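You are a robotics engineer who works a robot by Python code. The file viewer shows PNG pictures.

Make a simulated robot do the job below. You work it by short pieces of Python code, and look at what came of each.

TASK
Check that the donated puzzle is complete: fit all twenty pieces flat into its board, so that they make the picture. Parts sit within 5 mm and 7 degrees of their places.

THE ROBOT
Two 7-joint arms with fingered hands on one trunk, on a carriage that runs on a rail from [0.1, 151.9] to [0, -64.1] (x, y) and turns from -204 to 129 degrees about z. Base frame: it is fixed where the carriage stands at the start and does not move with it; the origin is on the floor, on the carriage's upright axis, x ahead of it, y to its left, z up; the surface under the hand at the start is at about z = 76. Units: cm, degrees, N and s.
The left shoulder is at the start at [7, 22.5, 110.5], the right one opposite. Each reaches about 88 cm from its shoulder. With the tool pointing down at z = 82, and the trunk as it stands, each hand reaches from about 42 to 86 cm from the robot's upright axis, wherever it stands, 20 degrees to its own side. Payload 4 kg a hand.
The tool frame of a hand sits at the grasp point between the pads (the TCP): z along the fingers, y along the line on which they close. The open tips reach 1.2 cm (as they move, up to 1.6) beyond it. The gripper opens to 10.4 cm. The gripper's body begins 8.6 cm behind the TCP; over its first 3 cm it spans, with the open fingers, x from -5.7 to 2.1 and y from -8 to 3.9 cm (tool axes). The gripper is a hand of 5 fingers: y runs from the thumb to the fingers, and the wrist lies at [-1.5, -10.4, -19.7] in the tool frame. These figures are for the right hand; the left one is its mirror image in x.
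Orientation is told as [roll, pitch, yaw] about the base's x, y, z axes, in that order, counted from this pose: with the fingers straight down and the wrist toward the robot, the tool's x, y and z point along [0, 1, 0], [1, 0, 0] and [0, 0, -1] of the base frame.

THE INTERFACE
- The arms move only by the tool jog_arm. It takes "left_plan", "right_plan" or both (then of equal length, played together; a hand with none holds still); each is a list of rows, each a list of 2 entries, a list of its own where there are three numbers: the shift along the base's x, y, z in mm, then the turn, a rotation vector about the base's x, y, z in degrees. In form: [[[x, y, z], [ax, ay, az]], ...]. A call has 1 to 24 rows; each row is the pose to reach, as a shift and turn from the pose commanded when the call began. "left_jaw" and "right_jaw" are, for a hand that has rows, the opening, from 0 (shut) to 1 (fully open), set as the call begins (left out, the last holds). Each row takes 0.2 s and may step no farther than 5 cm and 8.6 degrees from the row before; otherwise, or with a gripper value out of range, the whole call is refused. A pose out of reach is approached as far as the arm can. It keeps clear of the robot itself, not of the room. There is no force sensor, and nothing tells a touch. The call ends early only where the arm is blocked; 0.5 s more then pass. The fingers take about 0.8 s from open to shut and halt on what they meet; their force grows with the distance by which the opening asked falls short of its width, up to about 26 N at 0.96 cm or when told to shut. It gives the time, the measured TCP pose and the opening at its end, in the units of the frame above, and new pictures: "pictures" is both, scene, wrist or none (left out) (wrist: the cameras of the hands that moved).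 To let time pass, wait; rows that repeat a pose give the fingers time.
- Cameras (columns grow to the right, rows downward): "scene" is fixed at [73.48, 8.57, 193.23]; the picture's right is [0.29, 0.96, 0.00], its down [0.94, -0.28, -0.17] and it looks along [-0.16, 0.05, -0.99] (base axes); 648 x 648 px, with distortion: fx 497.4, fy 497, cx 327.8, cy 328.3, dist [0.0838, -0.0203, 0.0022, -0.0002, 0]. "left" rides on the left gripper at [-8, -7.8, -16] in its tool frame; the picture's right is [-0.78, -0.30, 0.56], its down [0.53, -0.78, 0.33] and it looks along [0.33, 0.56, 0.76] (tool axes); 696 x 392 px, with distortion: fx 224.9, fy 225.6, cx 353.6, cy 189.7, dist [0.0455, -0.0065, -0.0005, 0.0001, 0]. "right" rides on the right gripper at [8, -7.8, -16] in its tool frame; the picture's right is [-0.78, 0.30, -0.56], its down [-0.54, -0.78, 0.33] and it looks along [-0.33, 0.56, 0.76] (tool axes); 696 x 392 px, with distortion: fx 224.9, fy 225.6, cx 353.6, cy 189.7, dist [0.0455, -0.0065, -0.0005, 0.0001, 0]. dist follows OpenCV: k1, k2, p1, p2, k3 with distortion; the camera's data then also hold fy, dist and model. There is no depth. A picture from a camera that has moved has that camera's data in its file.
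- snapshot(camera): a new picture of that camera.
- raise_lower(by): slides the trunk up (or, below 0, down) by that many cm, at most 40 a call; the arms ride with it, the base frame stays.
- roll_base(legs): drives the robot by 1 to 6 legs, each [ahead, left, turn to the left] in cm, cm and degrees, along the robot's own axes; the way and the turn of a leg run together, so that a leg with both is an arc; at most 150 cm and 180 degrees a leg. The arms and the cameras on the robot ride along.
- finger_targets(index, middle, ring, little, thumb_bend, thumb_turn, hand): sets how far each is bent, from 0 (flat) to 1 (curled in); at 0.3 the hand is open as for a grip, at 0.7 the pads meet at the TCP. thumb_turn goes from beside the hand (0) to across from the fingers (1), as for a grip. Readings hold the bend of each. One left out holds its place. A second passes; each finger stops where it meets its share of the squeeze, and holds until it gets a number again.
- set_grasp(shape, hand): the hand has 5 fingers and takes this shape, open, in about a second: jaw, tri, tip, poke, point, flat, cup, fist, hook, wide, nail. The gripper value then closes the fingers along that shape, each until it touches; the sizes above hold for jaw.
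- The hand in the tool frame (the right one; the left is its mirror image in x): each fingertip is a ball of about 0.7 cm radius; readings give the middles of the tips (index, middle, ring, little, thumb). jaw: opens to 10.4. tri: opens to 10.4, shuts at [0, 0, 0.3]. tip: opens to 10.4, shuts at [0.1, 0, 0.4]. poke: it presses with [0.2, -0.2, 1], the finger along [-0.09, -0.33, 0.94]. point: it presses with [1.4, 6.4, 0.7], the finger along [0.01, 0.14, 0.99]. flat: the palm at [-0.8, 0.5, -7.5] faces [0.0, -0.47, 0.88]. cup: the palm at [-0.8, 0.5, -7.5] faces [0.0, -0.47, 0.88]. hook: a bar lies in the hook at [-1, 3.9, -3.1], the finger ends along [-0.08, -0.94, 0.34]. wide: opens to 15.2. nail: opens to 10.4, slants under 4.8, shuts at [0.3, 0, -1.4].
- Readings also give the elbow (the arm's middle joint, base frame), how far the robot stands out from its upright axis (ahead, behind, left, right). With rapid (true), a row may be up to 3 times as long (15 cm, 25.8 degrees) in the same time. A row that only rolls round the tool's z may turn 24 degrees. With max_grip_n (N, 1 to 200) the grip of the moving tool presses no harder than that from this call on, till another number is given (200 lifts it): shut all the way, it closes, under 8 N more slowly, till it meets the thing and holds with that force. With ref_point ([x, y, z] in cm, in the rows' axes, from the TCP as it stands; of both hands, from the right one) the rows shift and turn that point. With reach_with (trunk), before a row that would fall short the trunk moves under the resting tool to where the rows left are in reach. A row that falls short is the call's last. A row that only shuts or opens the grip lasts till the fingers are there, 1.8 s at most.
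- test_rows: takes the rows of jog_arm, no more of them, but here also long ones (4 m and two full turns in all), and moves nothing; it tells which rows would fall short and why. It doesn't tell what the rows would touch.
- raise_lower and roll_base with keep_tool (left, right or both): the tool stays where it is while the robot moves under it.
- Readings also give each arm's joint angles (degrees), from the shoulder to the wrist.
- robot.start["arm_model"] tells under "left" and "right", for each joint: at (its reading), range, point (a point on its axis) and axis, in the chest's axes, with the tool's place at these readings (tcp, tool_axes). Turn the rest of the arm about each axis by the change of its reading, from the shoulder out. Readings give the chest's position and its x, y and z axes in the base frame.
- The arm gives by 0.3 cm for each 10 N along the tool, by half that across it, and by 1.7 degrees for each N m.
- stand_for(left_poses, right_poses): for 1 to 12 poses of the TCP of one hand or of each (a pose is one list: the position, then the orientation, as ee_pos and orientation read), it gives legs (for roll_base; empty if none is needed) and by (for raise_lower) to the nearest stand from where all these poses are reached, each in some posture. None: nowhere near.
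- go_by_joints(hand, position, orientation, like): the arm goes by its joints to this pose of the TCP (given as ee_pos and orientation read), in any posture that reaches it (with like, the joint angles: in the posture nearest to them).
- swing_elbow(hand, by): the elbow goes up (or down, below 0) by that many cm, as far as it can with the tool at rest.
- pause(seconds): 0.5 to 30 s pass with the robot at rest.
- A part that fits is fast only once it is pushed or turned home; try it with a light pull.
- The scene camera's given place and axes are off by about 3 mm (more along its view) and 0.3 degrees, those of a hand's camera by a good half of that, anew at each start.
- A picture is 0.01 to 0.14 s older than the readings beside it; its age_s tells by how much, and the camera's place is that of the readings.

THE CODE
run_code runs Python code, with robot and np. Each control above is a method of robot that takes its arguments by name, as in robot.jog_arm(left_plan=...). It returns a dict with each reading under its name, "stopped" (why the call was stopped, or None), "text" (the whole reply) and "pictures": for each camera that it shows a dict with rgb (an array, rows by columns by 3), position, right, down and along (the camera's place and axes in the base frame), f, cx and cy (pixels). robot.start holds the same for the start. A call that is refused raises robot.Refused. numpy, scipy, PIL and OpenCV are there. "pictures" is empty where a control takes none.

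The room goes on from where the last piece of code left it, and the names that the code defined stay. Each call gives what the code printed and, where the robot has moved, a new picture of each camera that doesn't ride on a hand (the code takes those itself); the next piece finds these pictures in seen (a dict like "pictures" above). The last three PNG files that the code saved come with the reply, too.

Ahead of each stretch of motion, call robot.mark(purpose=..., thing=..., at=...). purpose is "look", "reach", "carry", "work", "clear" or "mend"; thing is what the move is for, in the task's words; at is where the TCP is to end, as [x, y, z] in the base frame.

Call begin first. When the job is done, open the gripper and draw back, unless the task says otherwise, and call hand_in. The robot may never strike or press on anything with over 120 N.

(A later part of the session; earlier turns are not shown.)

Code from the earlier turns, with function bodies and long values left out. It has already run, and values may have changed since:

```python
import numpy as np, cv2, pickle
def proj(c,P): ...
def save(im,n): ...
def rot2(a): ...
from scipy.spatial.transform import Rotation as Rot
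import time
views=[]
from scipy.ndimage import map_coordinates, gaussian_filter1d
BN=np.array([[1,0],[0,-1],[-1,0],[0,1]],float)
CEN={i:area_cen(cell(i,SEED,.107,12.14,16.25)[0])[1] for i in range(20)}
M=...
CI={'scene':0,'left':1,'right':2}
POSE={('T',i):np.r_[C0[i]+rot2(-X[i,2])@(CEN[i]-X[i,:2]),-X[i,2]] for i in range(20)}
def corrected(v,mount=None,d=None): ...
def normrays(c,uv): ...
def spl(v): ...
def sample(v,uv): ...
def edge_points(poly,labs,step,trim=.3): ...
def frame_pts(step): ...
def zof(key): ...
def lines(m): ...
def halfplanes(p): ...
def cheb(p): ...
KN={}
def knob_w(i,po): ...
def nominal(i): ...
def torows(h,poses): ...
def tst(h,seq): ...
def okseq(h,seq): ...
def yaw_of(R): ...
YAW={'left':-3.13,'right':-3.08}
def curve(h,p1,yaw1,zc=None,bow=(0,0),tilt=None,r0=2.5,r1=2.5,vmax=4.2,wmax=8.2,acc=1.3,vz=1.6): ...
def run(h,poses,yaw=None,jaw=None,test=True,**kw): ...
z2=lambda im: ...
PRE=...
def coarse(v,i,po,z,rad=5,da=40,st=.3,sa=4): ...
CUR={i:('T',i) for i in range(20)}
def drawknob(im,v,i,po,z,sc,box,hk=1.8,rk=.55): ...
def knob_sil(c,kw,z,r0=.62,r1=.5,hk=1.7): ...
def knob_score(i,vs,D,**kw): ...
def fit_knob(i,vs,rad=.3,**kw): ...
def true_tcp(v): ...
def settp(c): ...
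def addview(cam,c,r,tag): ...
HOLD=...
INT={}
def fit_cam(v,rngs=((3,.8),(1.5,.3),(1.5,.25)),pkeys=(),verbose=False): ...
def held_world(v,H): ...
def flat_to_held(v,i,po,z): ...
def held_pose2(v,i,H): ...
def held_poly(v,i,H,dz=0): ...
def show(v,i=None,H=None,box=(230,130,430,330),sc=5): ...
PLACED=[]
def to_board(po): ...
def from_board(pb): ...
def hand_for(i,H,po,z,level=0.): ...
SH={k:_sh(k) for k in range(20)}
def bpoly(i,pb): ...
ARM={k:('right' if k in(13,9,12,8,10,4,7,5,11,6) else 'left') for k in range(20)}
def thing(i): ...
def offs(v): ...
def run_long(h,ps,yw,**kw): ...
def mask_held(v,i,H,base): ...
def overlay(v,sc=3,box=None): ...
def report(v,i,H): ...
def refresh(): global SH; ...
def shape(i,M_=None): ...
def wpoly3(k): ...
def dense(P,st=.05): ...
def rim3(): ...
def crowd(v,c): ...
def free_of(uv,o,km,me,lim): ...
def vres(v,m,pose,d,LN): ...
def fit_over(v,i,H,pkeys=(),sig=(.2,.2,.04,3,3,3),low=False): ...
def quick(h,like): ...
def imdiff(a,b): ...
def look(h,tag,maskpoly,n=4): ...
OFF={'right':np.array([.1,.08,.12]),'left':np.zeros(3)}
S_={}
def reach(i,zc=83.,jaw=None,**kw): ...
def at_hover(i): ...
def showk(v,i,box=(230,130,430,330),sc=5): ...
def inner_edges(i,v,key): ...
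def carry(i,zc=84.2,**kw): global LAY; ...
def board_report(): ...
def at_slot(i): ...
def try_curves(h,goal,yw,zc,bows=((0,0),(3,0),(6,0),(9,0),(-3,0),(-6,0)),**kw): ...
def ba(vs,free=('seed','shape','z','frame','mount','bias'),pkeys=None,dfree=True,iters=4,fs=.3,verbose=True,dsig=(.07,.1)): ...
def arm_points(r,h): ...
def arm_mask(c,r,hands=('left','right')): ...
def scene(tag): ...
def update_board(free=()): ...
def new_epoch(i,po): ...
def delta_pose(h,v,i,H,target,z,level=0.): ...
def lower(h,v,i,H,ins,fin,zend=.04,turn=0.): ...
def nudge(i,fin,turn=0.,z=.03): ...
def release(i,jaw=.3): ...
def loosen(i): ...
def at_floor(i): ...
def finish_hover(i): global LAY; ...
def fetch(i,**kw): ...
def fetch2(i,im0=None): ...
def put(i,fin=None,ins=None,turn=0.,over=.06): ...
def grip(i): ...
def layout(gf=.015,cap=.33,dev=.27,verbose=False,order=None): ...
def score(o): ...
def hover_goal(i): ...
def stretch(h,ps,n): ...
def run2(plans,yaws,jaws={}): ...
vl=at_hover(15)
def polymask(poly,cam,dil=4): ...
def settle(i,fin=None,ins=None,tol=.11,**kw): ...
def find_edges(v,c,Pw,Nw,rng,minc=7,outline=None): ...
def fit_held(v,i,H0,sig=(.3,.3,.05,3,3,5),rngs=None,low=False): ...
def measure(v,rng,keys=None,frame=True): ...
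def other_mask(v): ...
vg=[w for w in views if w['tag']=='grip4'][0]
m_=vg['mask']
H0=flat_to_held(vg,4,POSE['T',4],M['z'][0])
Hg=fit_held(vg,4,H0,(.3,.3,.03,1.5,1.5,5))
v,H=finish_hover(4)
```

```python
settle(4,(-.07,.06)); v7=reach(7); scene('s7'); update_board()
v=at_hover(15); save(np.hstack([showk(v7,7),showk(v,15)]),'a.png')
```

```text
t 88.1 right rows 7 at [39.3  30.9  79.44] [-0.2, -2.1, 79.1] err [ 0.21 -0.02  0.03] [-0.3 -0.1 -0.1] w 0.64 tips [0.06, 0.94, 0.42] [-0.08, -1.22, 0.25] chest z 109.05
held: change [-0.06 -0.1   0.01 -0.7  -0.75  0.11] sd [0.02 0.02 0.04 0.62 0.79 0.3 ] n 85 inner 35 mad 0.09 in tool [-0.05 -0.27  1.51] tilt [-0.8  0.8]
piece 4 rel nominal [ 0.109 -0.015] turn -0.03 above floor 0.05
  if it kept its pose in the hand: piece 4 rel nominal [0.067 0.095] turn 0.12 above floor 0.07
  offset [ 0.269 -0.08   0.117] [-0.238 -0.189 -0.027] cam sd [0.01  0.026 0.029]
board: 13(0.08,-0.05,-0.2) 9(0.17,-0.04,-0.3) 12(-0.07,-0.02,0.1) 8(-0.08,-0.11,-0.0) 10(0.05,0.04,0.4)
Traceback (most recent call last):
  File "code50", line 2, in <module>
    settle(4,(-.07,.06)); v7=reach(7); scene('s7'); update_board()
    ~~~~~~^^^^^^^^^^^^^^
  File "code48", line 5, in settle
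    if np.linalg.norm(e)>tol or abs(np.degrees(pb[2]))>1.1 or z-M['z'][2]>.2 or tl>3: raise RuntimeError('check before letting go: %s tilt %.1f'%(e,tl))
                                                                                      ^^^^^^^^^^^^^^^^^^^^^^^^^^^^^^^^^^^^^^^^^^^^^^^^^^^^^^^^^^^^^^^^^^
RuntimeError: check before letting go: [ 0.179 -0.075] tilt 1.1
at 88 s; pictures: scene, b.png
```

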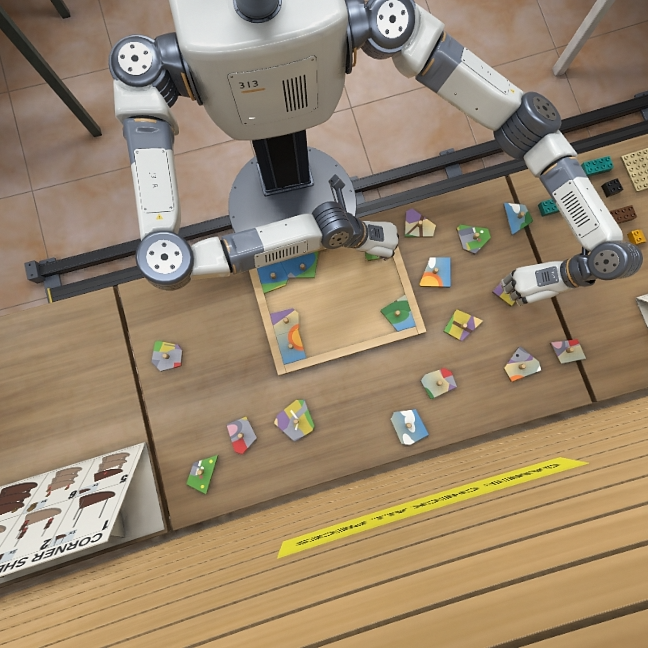

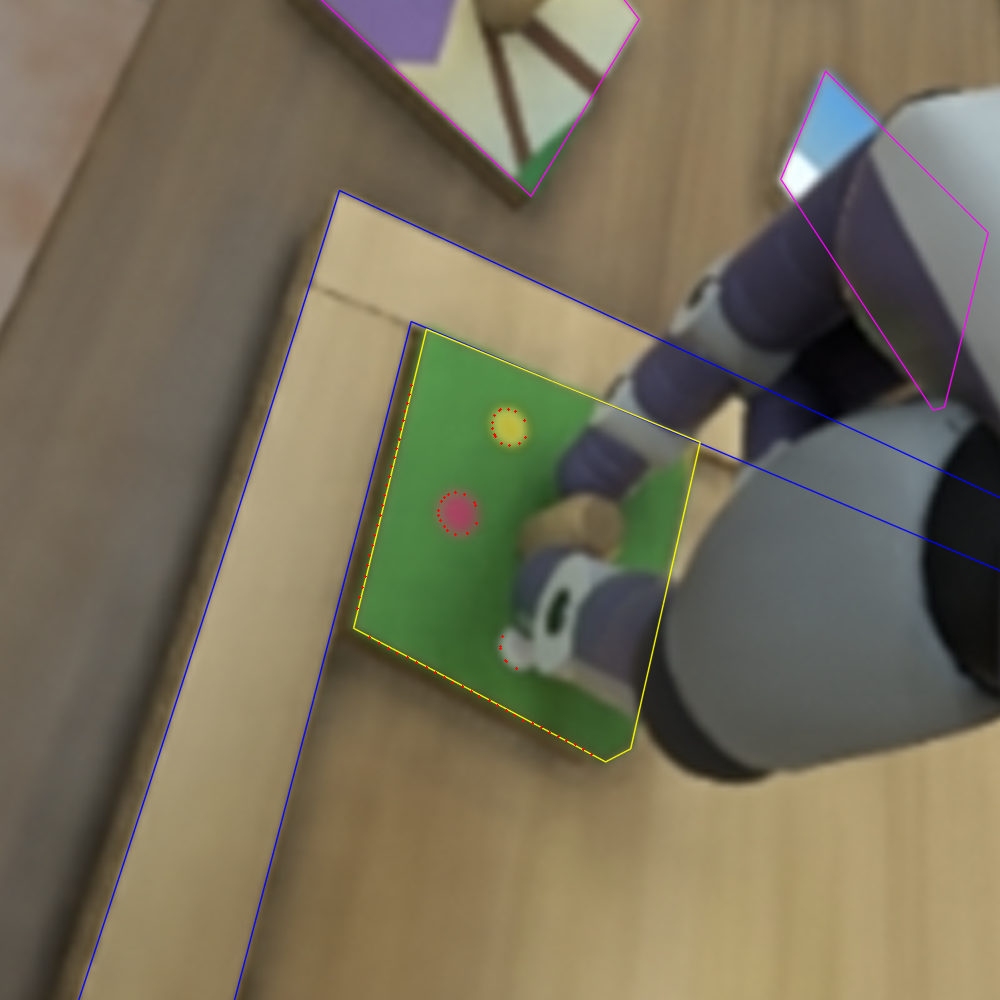

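```python
def nudge(i,fin,turn=0.,z=.04,lift=.1):
    h=ARM[i]; T=np.r_[CEN[i]+fin,np.radians(turn)]; ps=[delta_pose(h,S_['v'],i,S_['H'],T,M['z'][2]+q) for q in((lift,z) if lift else (z,))]
    run(h,[p[:2] for p in ps],YAW[h]+ps[-1][2],test=False); return at_floor(i)
v,H,pb=nudge(4,(-.1,.01),z=.07,lift=0); save(show(v,4,H),'b.png')
```

```text
t 88.5 right rows 1 at [38.98 30.87 79.45] [-0.3, -2.1, 79.2] err [ 0.1  -0.07  0.03] [-0.3 -0.2 -0. ] w 0.64 tips [0.06, 0.94, 0.42] [-0.08, -1.22, 0.25] chest z 109.05
held: change [-0.03 -0.02  0.    0.06 -0.23  0.1 ] sd [0.02 0.02 0.04 0.64 1.11 0.39] n 61 inner 35 mad 0.08 in tool [-0.08 -0.29  1.51] tilt [-1.1  0.9]
piece 4 rel nominal [-0.052 -0.004] turn -0.07 above floor 0.06
  if it kept its pose in the hand: piece 4 rel nominal [-0.08   0.019] turn 0.03 above floor 0.06
  offset [ 0.288 -0.07   0.111] [-0.253 -0.241  0.007] cam sd [0.012 0.027 0.033]
board: 13(0.08,-0.05,-0.2) 9(0.17,-0.04,-0.3) 12(-0.07,-0.02,0.1) 8(-0.08,-0.11,-0.0) 10(0.05,0.04,0.4)
at 89 s; pictures: scene, b.png
```

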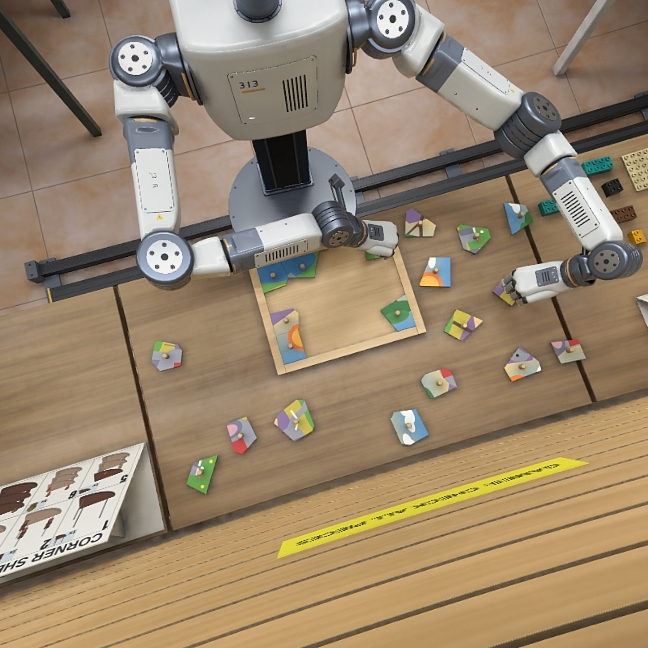

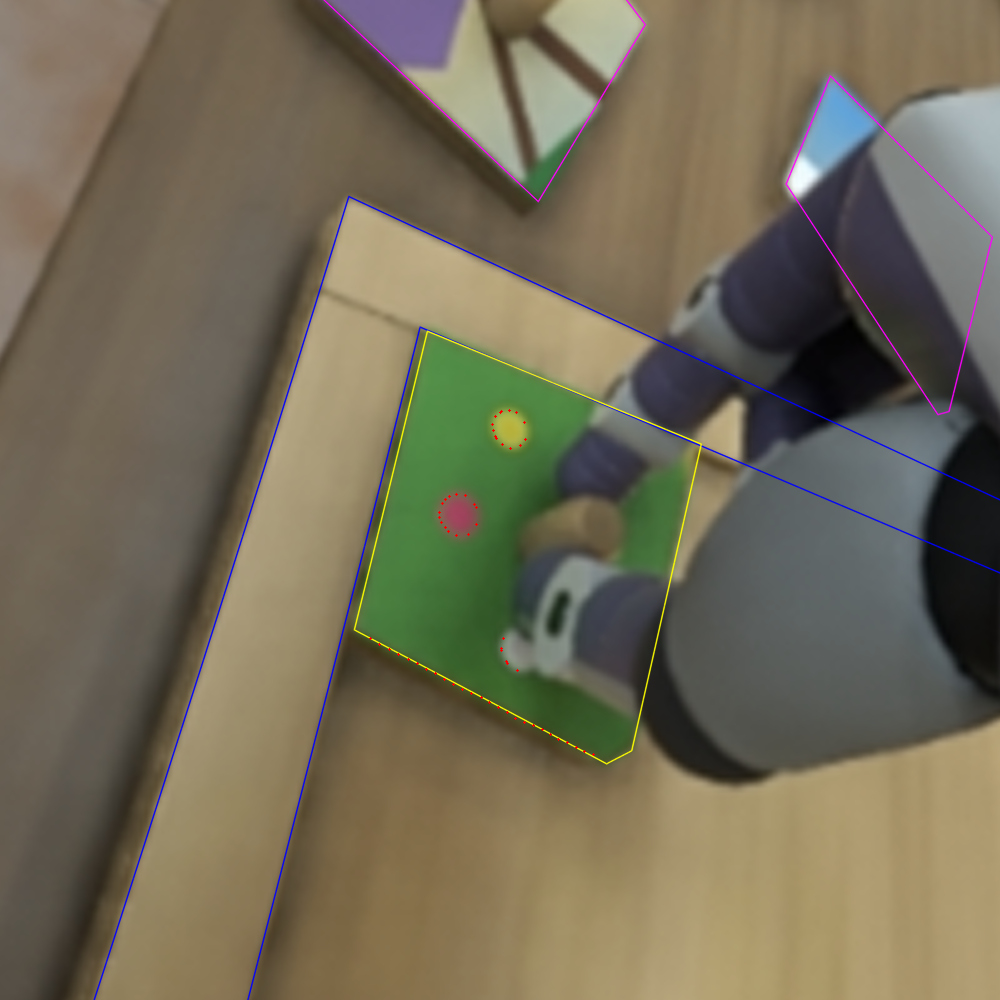

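```python
release(4); v7=reach(7); scene('s7'); update_board()
v=at_hover(15); save(np.hstack([showk(v7,7),showk(v,15)]),'a.png')
for w in views:
    if w['cam']!='scene' and 'cmd' in w and w.get('mask') is not None and not w.get('om'): w['mask']=np.maximum(w['mask'],other_mask(w)); w['om']=True
t0=time.time()
for w in views: measure(w,1.5)
sd=ba(views,iters=3,verbose=False); print(time.time()-t0)
for k in('shape','z','frame','mount','bias'): print(k,M[k])
board_report()
```

```text
t 90.0 right rows 1 at [38.88 30.99 79.49] [-0.1, -2.2, 79.2] err [-0.    0.05  0.07] [-0.1 -0.  -0. ] w 3.04 tips [0.01, 2.31, 0.46] [0.03, -2.38, 0.24] chest z 109.11
board: 13(0.08,-0.05,-0.2) 9(0.17,-0.04,-0.3) 12(-0.07,-0.02,0.1) 8(-0.08,-0.11,-0.0) 10(0.05,0.04,0.4) 4(-0.05,-0.02,-0.0)
t 94.7 right rows 21 at [ 77.66 -22.19  81.51] [0.3, -0.1, -41.9] err [ 0.05  0.05 -0.1 ] [ 0.2 -0.3  0.1] w 3.04 tips [0.01, 2.31, 0.46] [0.03, -2.38, 0.24] chest z 109.24
match 0.114 shift 0.00 turn 0
pose refined by [ 0.032 -0.037 -0.077] offset [0.068 0.022 0.142] [-0.002 -0.184  0.083]
knob [-0.05 -0.  ] inner pts 75
board: 13(0.08,-0.05,-0.2) 9(0.17,-0.05,-0.4) 12(-0.06,-0.05,0.1) 8(-0.08,-0.11,0.3) 10(0.06,0.02,0.4) 4(-0.06,-0.01,-0.2)
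match 0.099 shift 0.42 turn 0
pose refined by [-0.001  0.001  0.022] offset [0.125 0.16  0.139] [ 0.112 -0.267  0.073]
knob [-0.   -0.03] inner pts 22
30.566531896591187
shape [ 0.061 11.954 15.968]
z [77.    77.764 78.001]
frame [48.081 17.876 -0.    12.091 16.094 14.014 18.011]
mount [[ 0.354  0.17   0.355 -0.128 -0.189 -0.115]
 [-0.178 -0.112 -0.234 -0.114 -0.077 -0.048]
 [ 0.035 -0.099  0.165  0.082  0.061 -0.031]]
bias [[-0.023 -0.009 -0.029 -0.142]
 [ 0.023  0.122  0.018  0.013]
 [ 0.14   0.263  0.16   0.191]]
board: 13(0.09,-0.05,-0.2) 9(0.18,-0.05,-0.5) 12(-0.06,-0.04,0.1) 8(-0.07,-0.10,0.3) 10(0.06,0.03,0.3) 4(-0.06,0.01,-0.3)
at 95 s; pictures: scene, a.png
```

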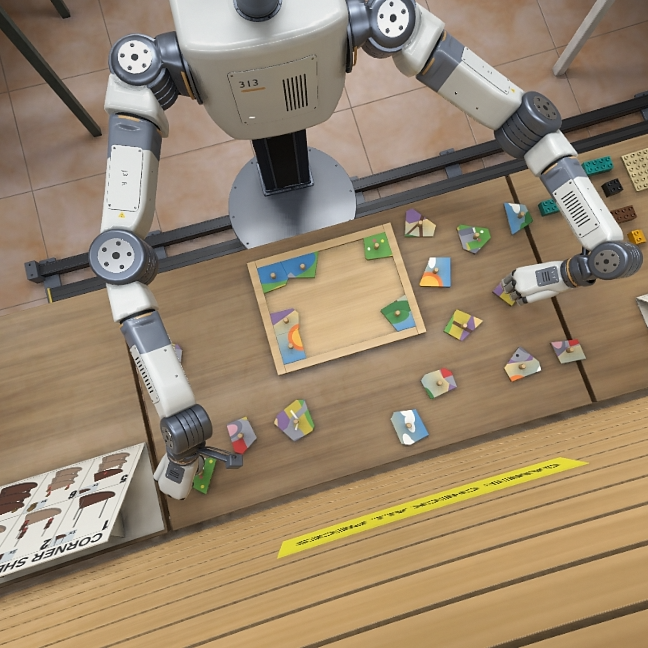

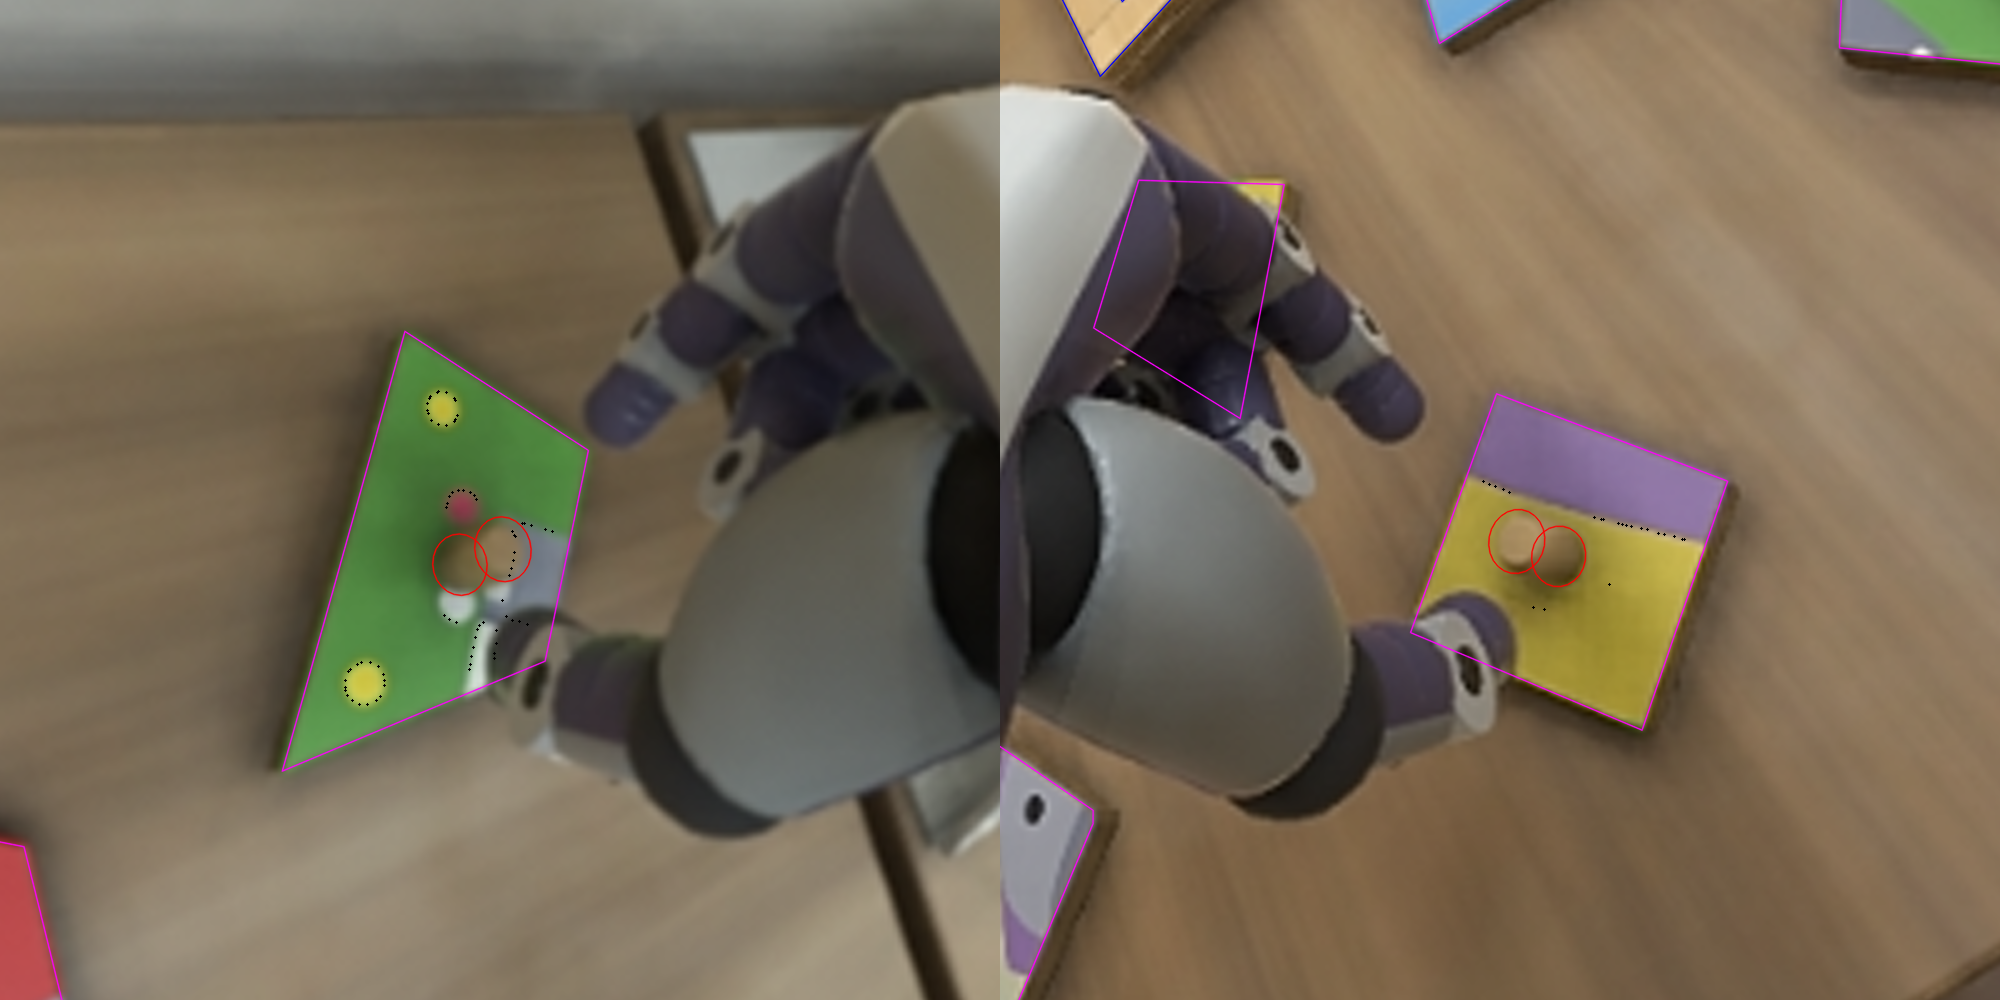

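```python
WALL=np.array([12.03,16.005,12.03,16.005])
_look=look
def look(h,tag,maskpoly,n=4):
    v=_look(h,tag,maskpoly,n); v['omask']=other_mask(v)
    if maskpoly is not None: v['mask']=np.maximum(v['mask'],v['omask'])
    v['om']=True; return v
_mh=mask_held
def mask_held(v,i,H,base): return np.maximum(_mh(v,i,H,base),v.get('omask',0))
P_,N_=INT[15]; ok=np.linalg.norm(P_-KN[15],axis=1)>0; d_=P_[:,0]; ok=np.abs(d_-np.median(d_))<.4; INT[15]=(P_[ok],N_[ok]); print(ok.sum())
OFF['left']=offs(S_['v'])[0]; print(S_['v']['tag'],OFF)
fetch2(15,showk(S_['v'],15,(250,150,410,310),4))
```

```text
19
hover15 {'right': array([ 0.112, -0.022,  0.01 ]), 'left': array([0.158, 0.086, 0.109])}
t 95.9 left rows 4 at [57.83 57.7  78.47] [0.1, 0.2, -99.8] err [-0.07  0.07  0.08] [ 0.2 -0.1  0.2] w 3.09 tips [-0.02, 2.13, 0.37] [-0.05, -2.45, 0.27] chest z 109.24
knob in tool [-0.04 -0.11  1.39]
t 97.6 left rows 1 at [57.83 57.69 78.5 ] [0.1, 0.3, -99.8] err [-0.07  0.06  0.11] [ 0.3 -0.2  0.2] w 0.88 tips [-0.09, 0.88, 0.39] [0.05, -1.3, 0.18] chest z 109.24
held: change [-0.05 -0.02 -0.01  0.59 -0.38  2.16] sd [0.02 0.02 0.03 1.02 1.03 0.28] n 75 inner 14 mad 0.08 in tool [-0.09 -0.17  1.38] tilt [ 0.3 -0.7]
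plan (array([ 0.005, -0.022]), array([0.045, 0.183]), np.float64(0.21935957174648804)) least room later 0.18
t 102.7 left rows 23 at [44.91  4.97 80.57] [-0.2, 0.1, 49.2] err [ 0.12  0.03 -0.  ] [-0.2 -0.1 -0.2] w 0.79 tips [-0.09, 0.88, 0.39] [0.01, -1.3, 0.33] chest z 109.41
held: change [-0.04 -0.    0.   -0.91  0.36 -0.71] sd [0.03 0.03 0.04 1.68 1.66 0.31] n 74 inner 14 mad 0.23 in tool [-0.13 -0.17  1.38] tilt [-0.5 -0.2]
cam sd [0.007 0.007 0.01  0.017 0.028 0.018] offset [0.069 0.057 0.014] [-0.026 -0.144 -0.181]
piece 15 rel nominal [-0.008  0.121] turn 0.53 above floor 1.20
board: 13(0.08,-0.04,-0.1) 9(0.19,-0.06,-0.5) 12(-0.06,-0.05,0.0) 8(-0.07,-0.11,0.3) 10(0.06,0.02,0.2) 4(-0.07,0.01,-0.3)
held: change [ 0.    0.    0.   -0.13  0.08  0.01] sd [0.02 0.02 0.03 1.13 1.13 0.3 ] n 74 inner 14 mad 0.24 in tool [-0.13 -0.17  1.38] tilt [-0.5 -0.4]
piece 15 rel nominal [-0.008  0.127] turn 0.52 above floor 1.20
plan: final [ 0.01 -0.02] insert [0.05 0.19] room 0.23 | later {15: 0.23, 3: 0.18, 2: 0.18, 17: 0.21, 11: 0.22, 6: 0.18}
at 103 s; pictures: scene, a.png
```

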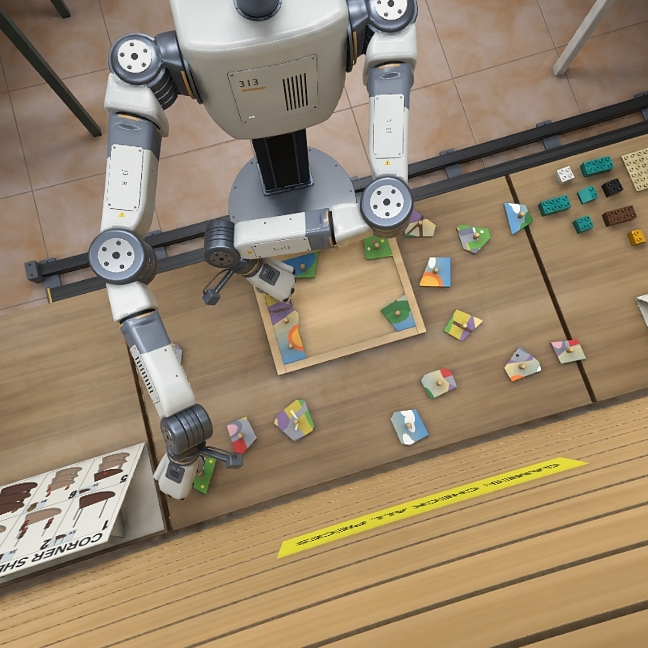

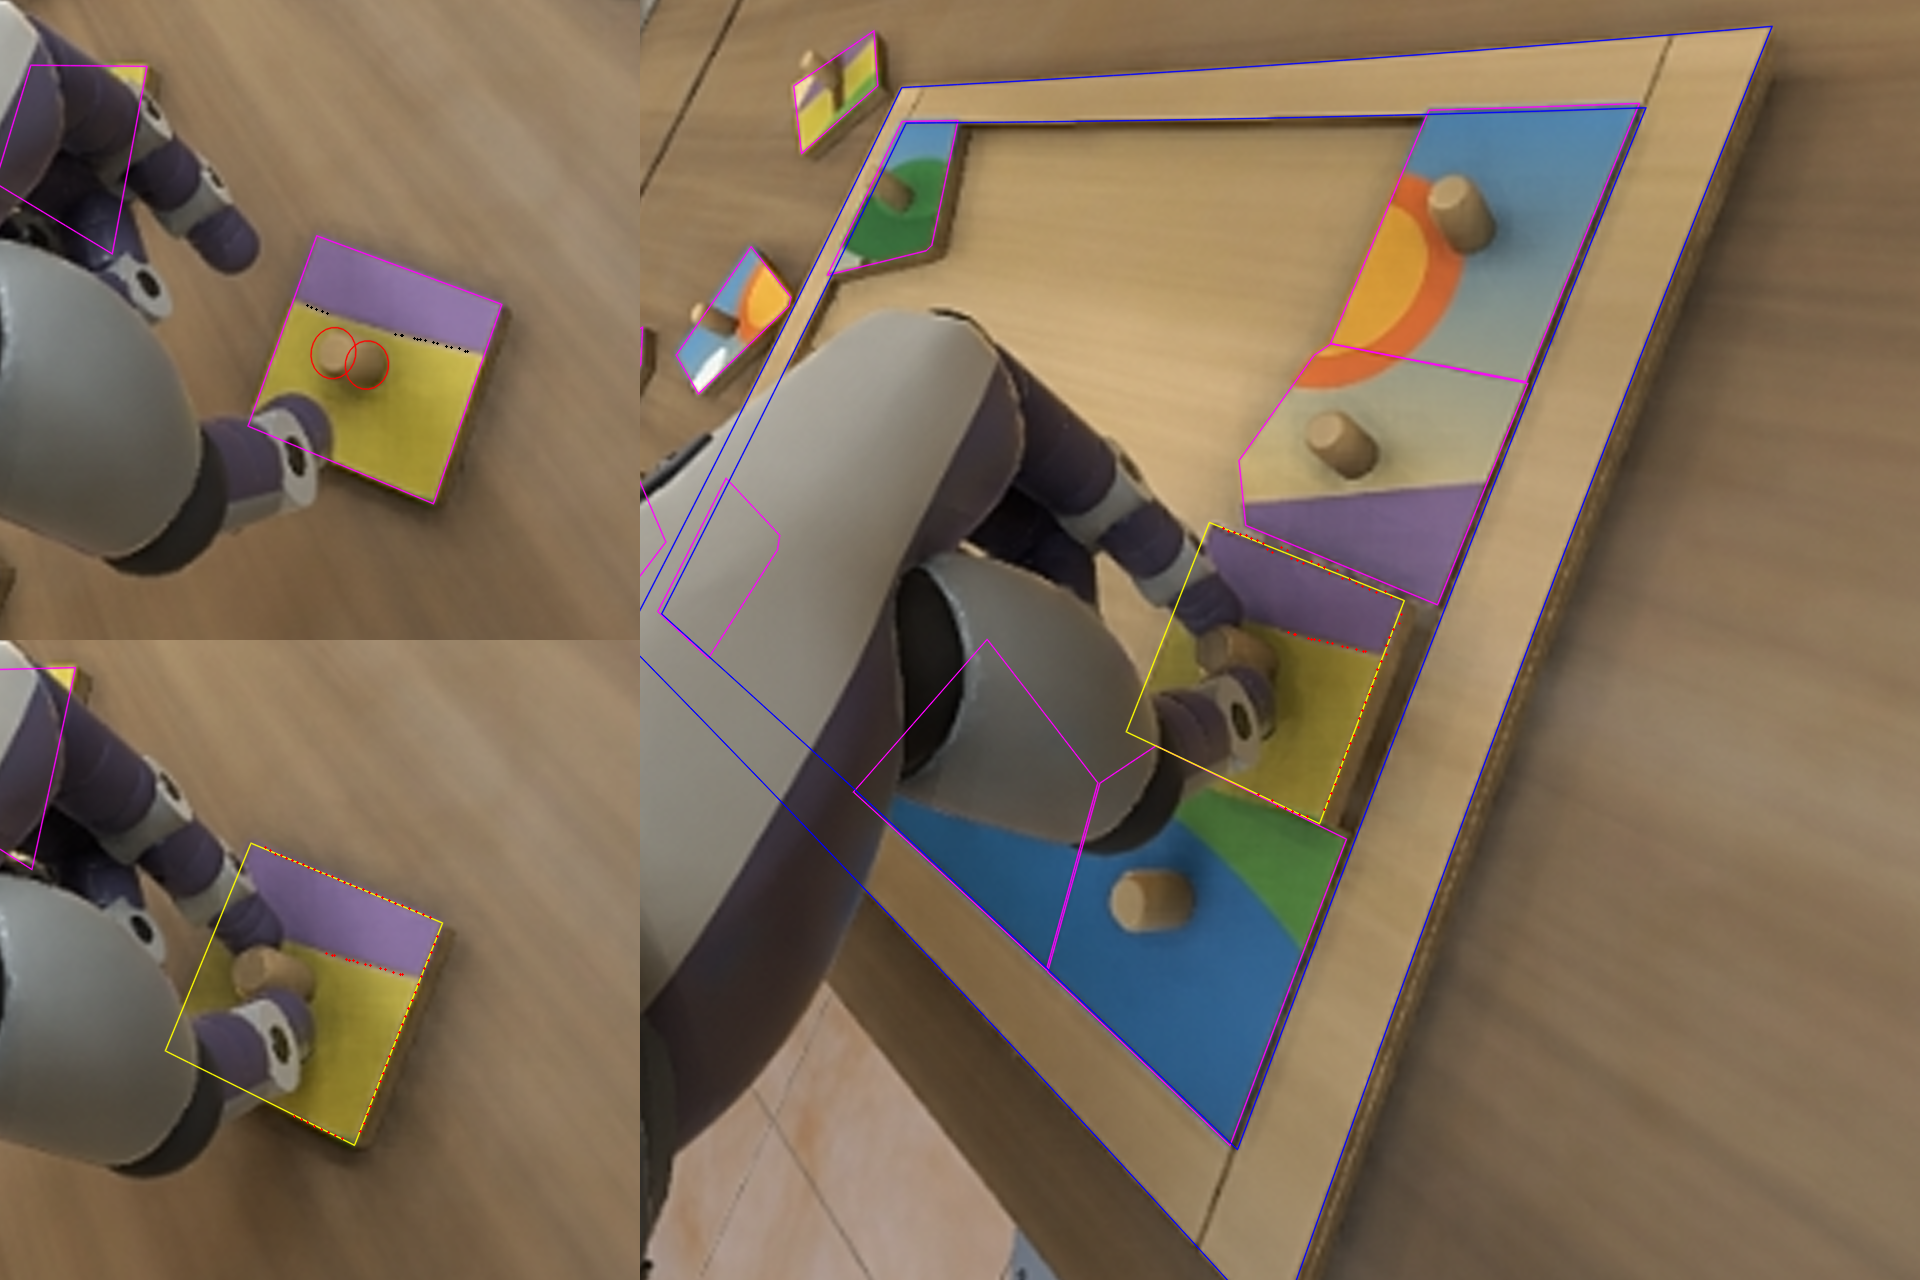

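```python
def clearances(i,pb):
    p=bpoly(i,pb); out={}
    for nm,nn,lim in zip(('far','right','near','left'),BN,WALL):
        g=lim-(p@nn).max()
        if g<1: out[nm]=round(float(g),2)
    for k in PLACED:
        if k==i: continue
        q=bpoly(k,to_board(POSE[CUR[k]])); n1,d1=halfplanes(p); n2,d2=halfplanes(q); g=max(((q@n1.T).min(0)-d1).max(),((p@n2.T).min(0)-d2).max())
        if g<1: out[k]=round(float(g),2)
    return out
print(clearances(15,report(S_['v'],15,S_['H'])),clearances(15,np.r_[CEN[15]+[.05,.28],0]))
for k in PLACED: print(k,clearances(k,to_board(POSE[CUR[k]])))
v,H,pb=put(15,fin=(.04,-.02),ins=(.05,.28)); save(show(v,15,H),'b.png'); print(clearances(15,pb))
```

```text
piece 15 rel nominal [-0.008  0.127] turn 0.52 above floor 1.20
{'right': 0.14, 9: 0.28, 12: 0.17} {'right': 0.32, 9: 0.25, 12: 0.26}
13 {'far': -0.01, 'right': -0.01, 9: -0.01}
9 {'right': -0.05, 13: -0.01}
12 {'right': -0.01, 'near': 0.01, 8: 0.05}
8 {'near': -0.02, 12: 0.05}
10 {'far': 0.01, 'left': -0.0}
4 {'near': -0.01, 'left': 0.01}
t 104.3 left rows 7 at [44.95  4.81 79.59] [0.1, 0.7, 48.7] err [0.1  0.07 0.18] [-0.2  0.2 -0.1] w 0.79 tips [-0.09, 0.88, 0.39] [0.01, -1.3, 0.33] chest z 109.4
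held: change [ 0.01 -0.02  0.    0.01  0.   -0.05] sd [0.08 0.06 0.04 1.5  1.49 0.86] n 14 inner 14 mad 0.06 in tool [-0.11 -0.19  1.38] tilt [ 0.1 -0. ]
piece 15 rel nominal [ 0.035 -0.064] turn 0.03 above floor 0.15
  if it kept its pose in the hand: piece 15 rel nominal [ 0.057 -0.06 ] turn -0.02 above floor 0.15
  offset [0.096 0.081 0.129] [-0.095  0.13  -0.201] cam sd [0.011 0.007 0.01 ]
board: 13(0.08,-0.03,-0.0) 9(0.18,-0.07,-0.4) 12(-0.06,-0.04,-0.0) 8(-0.07,-0.11,0.3) 10(0.07,0.02,0.3) 4(-0.07,0.01,-0.3)
{'right': -0.03, 9: 0.25, 12: 0.22}
at 104 s; pictures: scene, b.png
```

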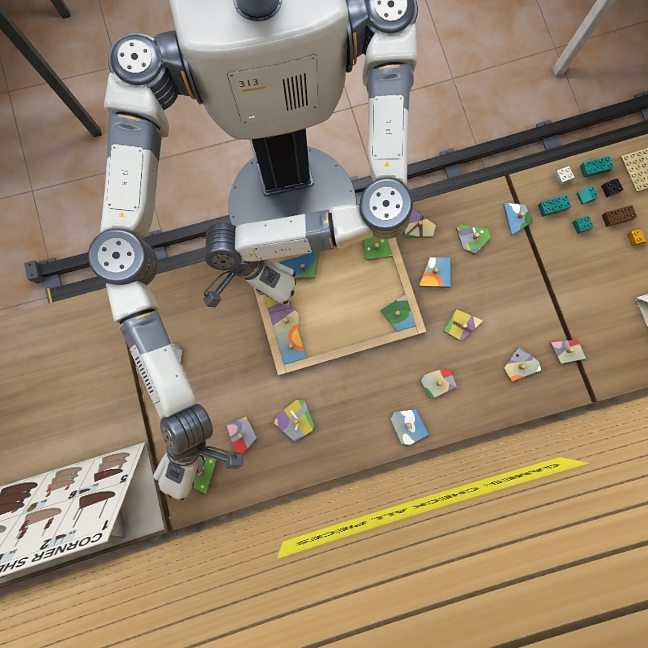

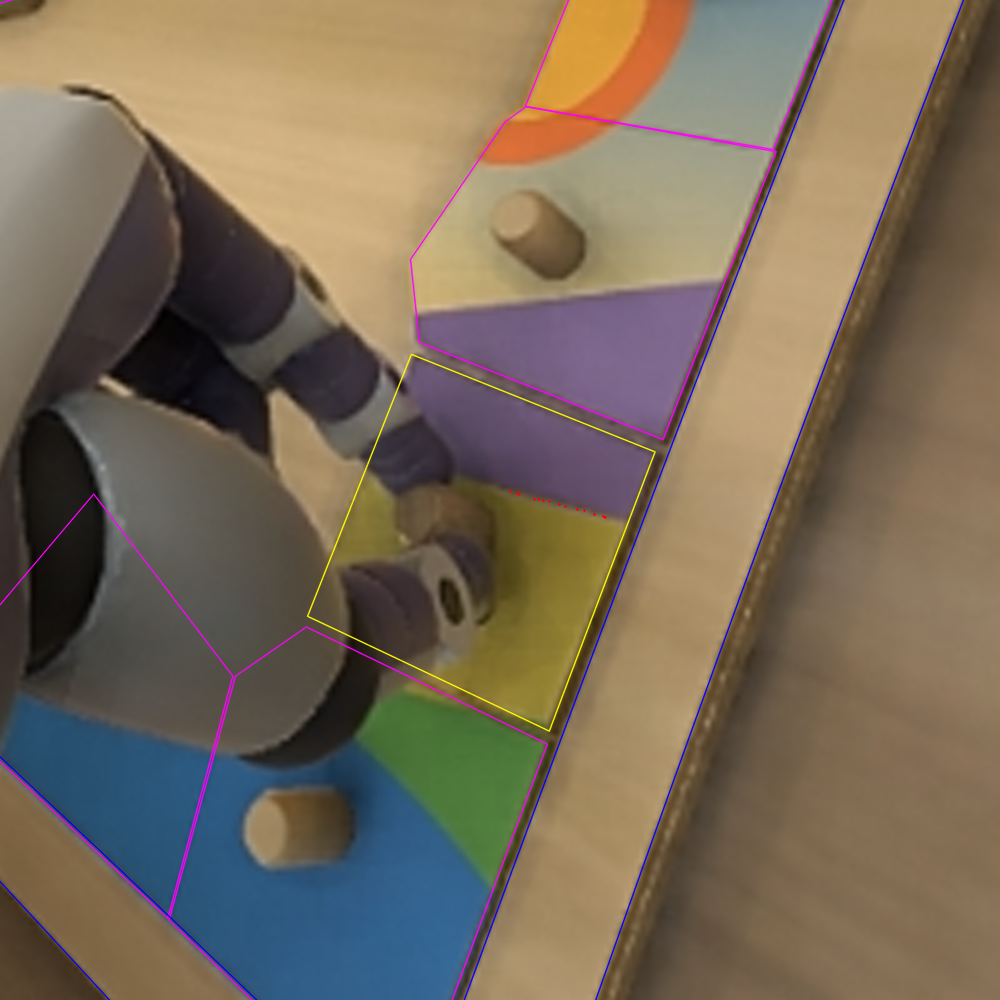

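```python
release(15); vl=reach(18); save(showk(vl,18),'b.png'); scene('s18'); update_board()
v=at_hover(7)
if not S_['moved']: fetch2(7,showk(v,7,(250,150,410,310),4))
```

```text
t 105.6 left rows 1 at [44.95  4.81 79.59] [0.1, 0.7, 48.7] err [0.1  0.07 0.18] [-0.2  0.2 -0.1] w 3.28 tips [-0.02, 2.26, 0.4] [0.0, -2.4, 0.32] chest z 109.4
board: 13(0.08,-0.03,0.0) 9(0.19,-0.07,-0.4) 12(-0.06,-0.04,-0.0) 8(-0.07,-0.11,0.3) 10(0.08,0.02,0.4) 4(-0.07,0.01,-0.3) 15(0.02,0.02,0.1)
t 110.1 left rows 20 at [41.54 66.23 81.67] [0.1, -0.3, -70.3] err [0.21 0.1  0.11] [-0.2 -0.2 -0.3] w 3.28 tips [-0.02, 2.26, 0.4] [0.0, -2.4, 0.32] chest z 108.83
match 0.084 shift 0.00 turn 0
pose refined by [-0.     0.01  -0.148] offset [0.215 0.199 0.148] [-0.17  -0.167 -0.229]
knob [-0.05  0.02] inner pts 73
board: 13(0.08,-0.03,0.0) 9(0.19,-0.08,-0.4) 12(-0.06,-0.05,-0.0) 8(-0.08,-0.10,0.4) 10(0.07,0.02,0.5) 4(-0.05,0.01,-0.4) 15(0.02,0.01,0.3)
match 0.122 shift 0.00 turn 0
pose refined by [ 0.027 -0.015 -0.019] offset [ 0.096 -0.021  0.131] [-0.074 -0.029  0.057]
knob [ 0.02 -0.  ] inner pts 81
t 111.3 right rows 4 at [ 77.61 -22.18  78.27] [0.1, -0.1, -42.0] err [-0.05  0.05 -0.1 ] [ 0.  -0.1  0. ] w 3.04 tips [0.01, 2.31, 0.46] [0.03, -2.38, 0.24] chest z 108.83
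knob in tool [ 0.01 -0.02  1.41]
t 113.0 right rows 1 at [ 77.61 -22.16  78.28] [0.1, -0.1, -42.0] err [-0.05  0.07 -0.09] [ 0.  -0.1  0. ] w 0.54 tips [0.15, 0.85, 0.37] [-0.03, -1.32, 0.31] chest z 108.83
held: change [-0.04  0.05 -0.01 -0.11 -0.57 -3.29] sd [0.02 0.02 0.03 0.57 0.95 0.24] n 115 inner 40 mad 0.10 in tool [-0.03 -0.1   1.41] tilt [0.3 0.5]
plan (array([-0.061,  0.08 ]), array([ 0.254, -0.305]), np.float64(0.33)) least room later 0.18
t 118.1 right rows 23 at [38.89 23.89 80.61] [0.1, 0.0, 76.0] err [ 0.21  0.02 -0.03] [ 0.   0.1 -0. ] w 0.44 tips [0.15, 0.85, 0.37] [0.18, -1.28, 0.34] chest z 108.94
held: change [0.11 0.   0.01 1.57 2.07 5.9 ] sd [0.02 0.02 0.04 0.65 1.28 0.27] n 118 inner 40 mad 0.15 in tool [ 0.08 -0.1   1.42] tilt [1.9 0.9]
cam sd [0.008 0.008 0.017 0.041 0.037 0.022] offset [0.278 0.08  0.015] [0.135 0.045 0.003]
piece 7 rel nominal [ 0.385 -0.126] turn -5.89 above floor 1.23
board: 13(0.08,-0.03,0.0) 9(0.19,-0.08,-0.4) 12(-0.06,-0.05,-0.0) 8(-0.07,-0.13,0.3) 10(0.07,0.02,0.5) 4(-0.05,0.01,-0.3) 15(0.02,0.01,0.3)
held: change [ 0.   -0.    0.    0.18  0.41  0.08] sd [0.02 0.02 0.03 0.51 1.   0.23] n 118 inner 40 mad 0.15 in tool [ 0.09 -0.1   1.42] tilt [2.3 1. ]
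piece 7 rel nominal [ 0.375 -0.143] turn -5.96 above floor 1.25
plan: final [-0.06  0.09] insert [ 0.25 -0.3 ] room 0.33 | later {3: 0.18, 2: 0.19, 17: 0.19, 11: 0.22, 6: 0.18}
at 118 s; pictures: scene, b.png, a.png
```

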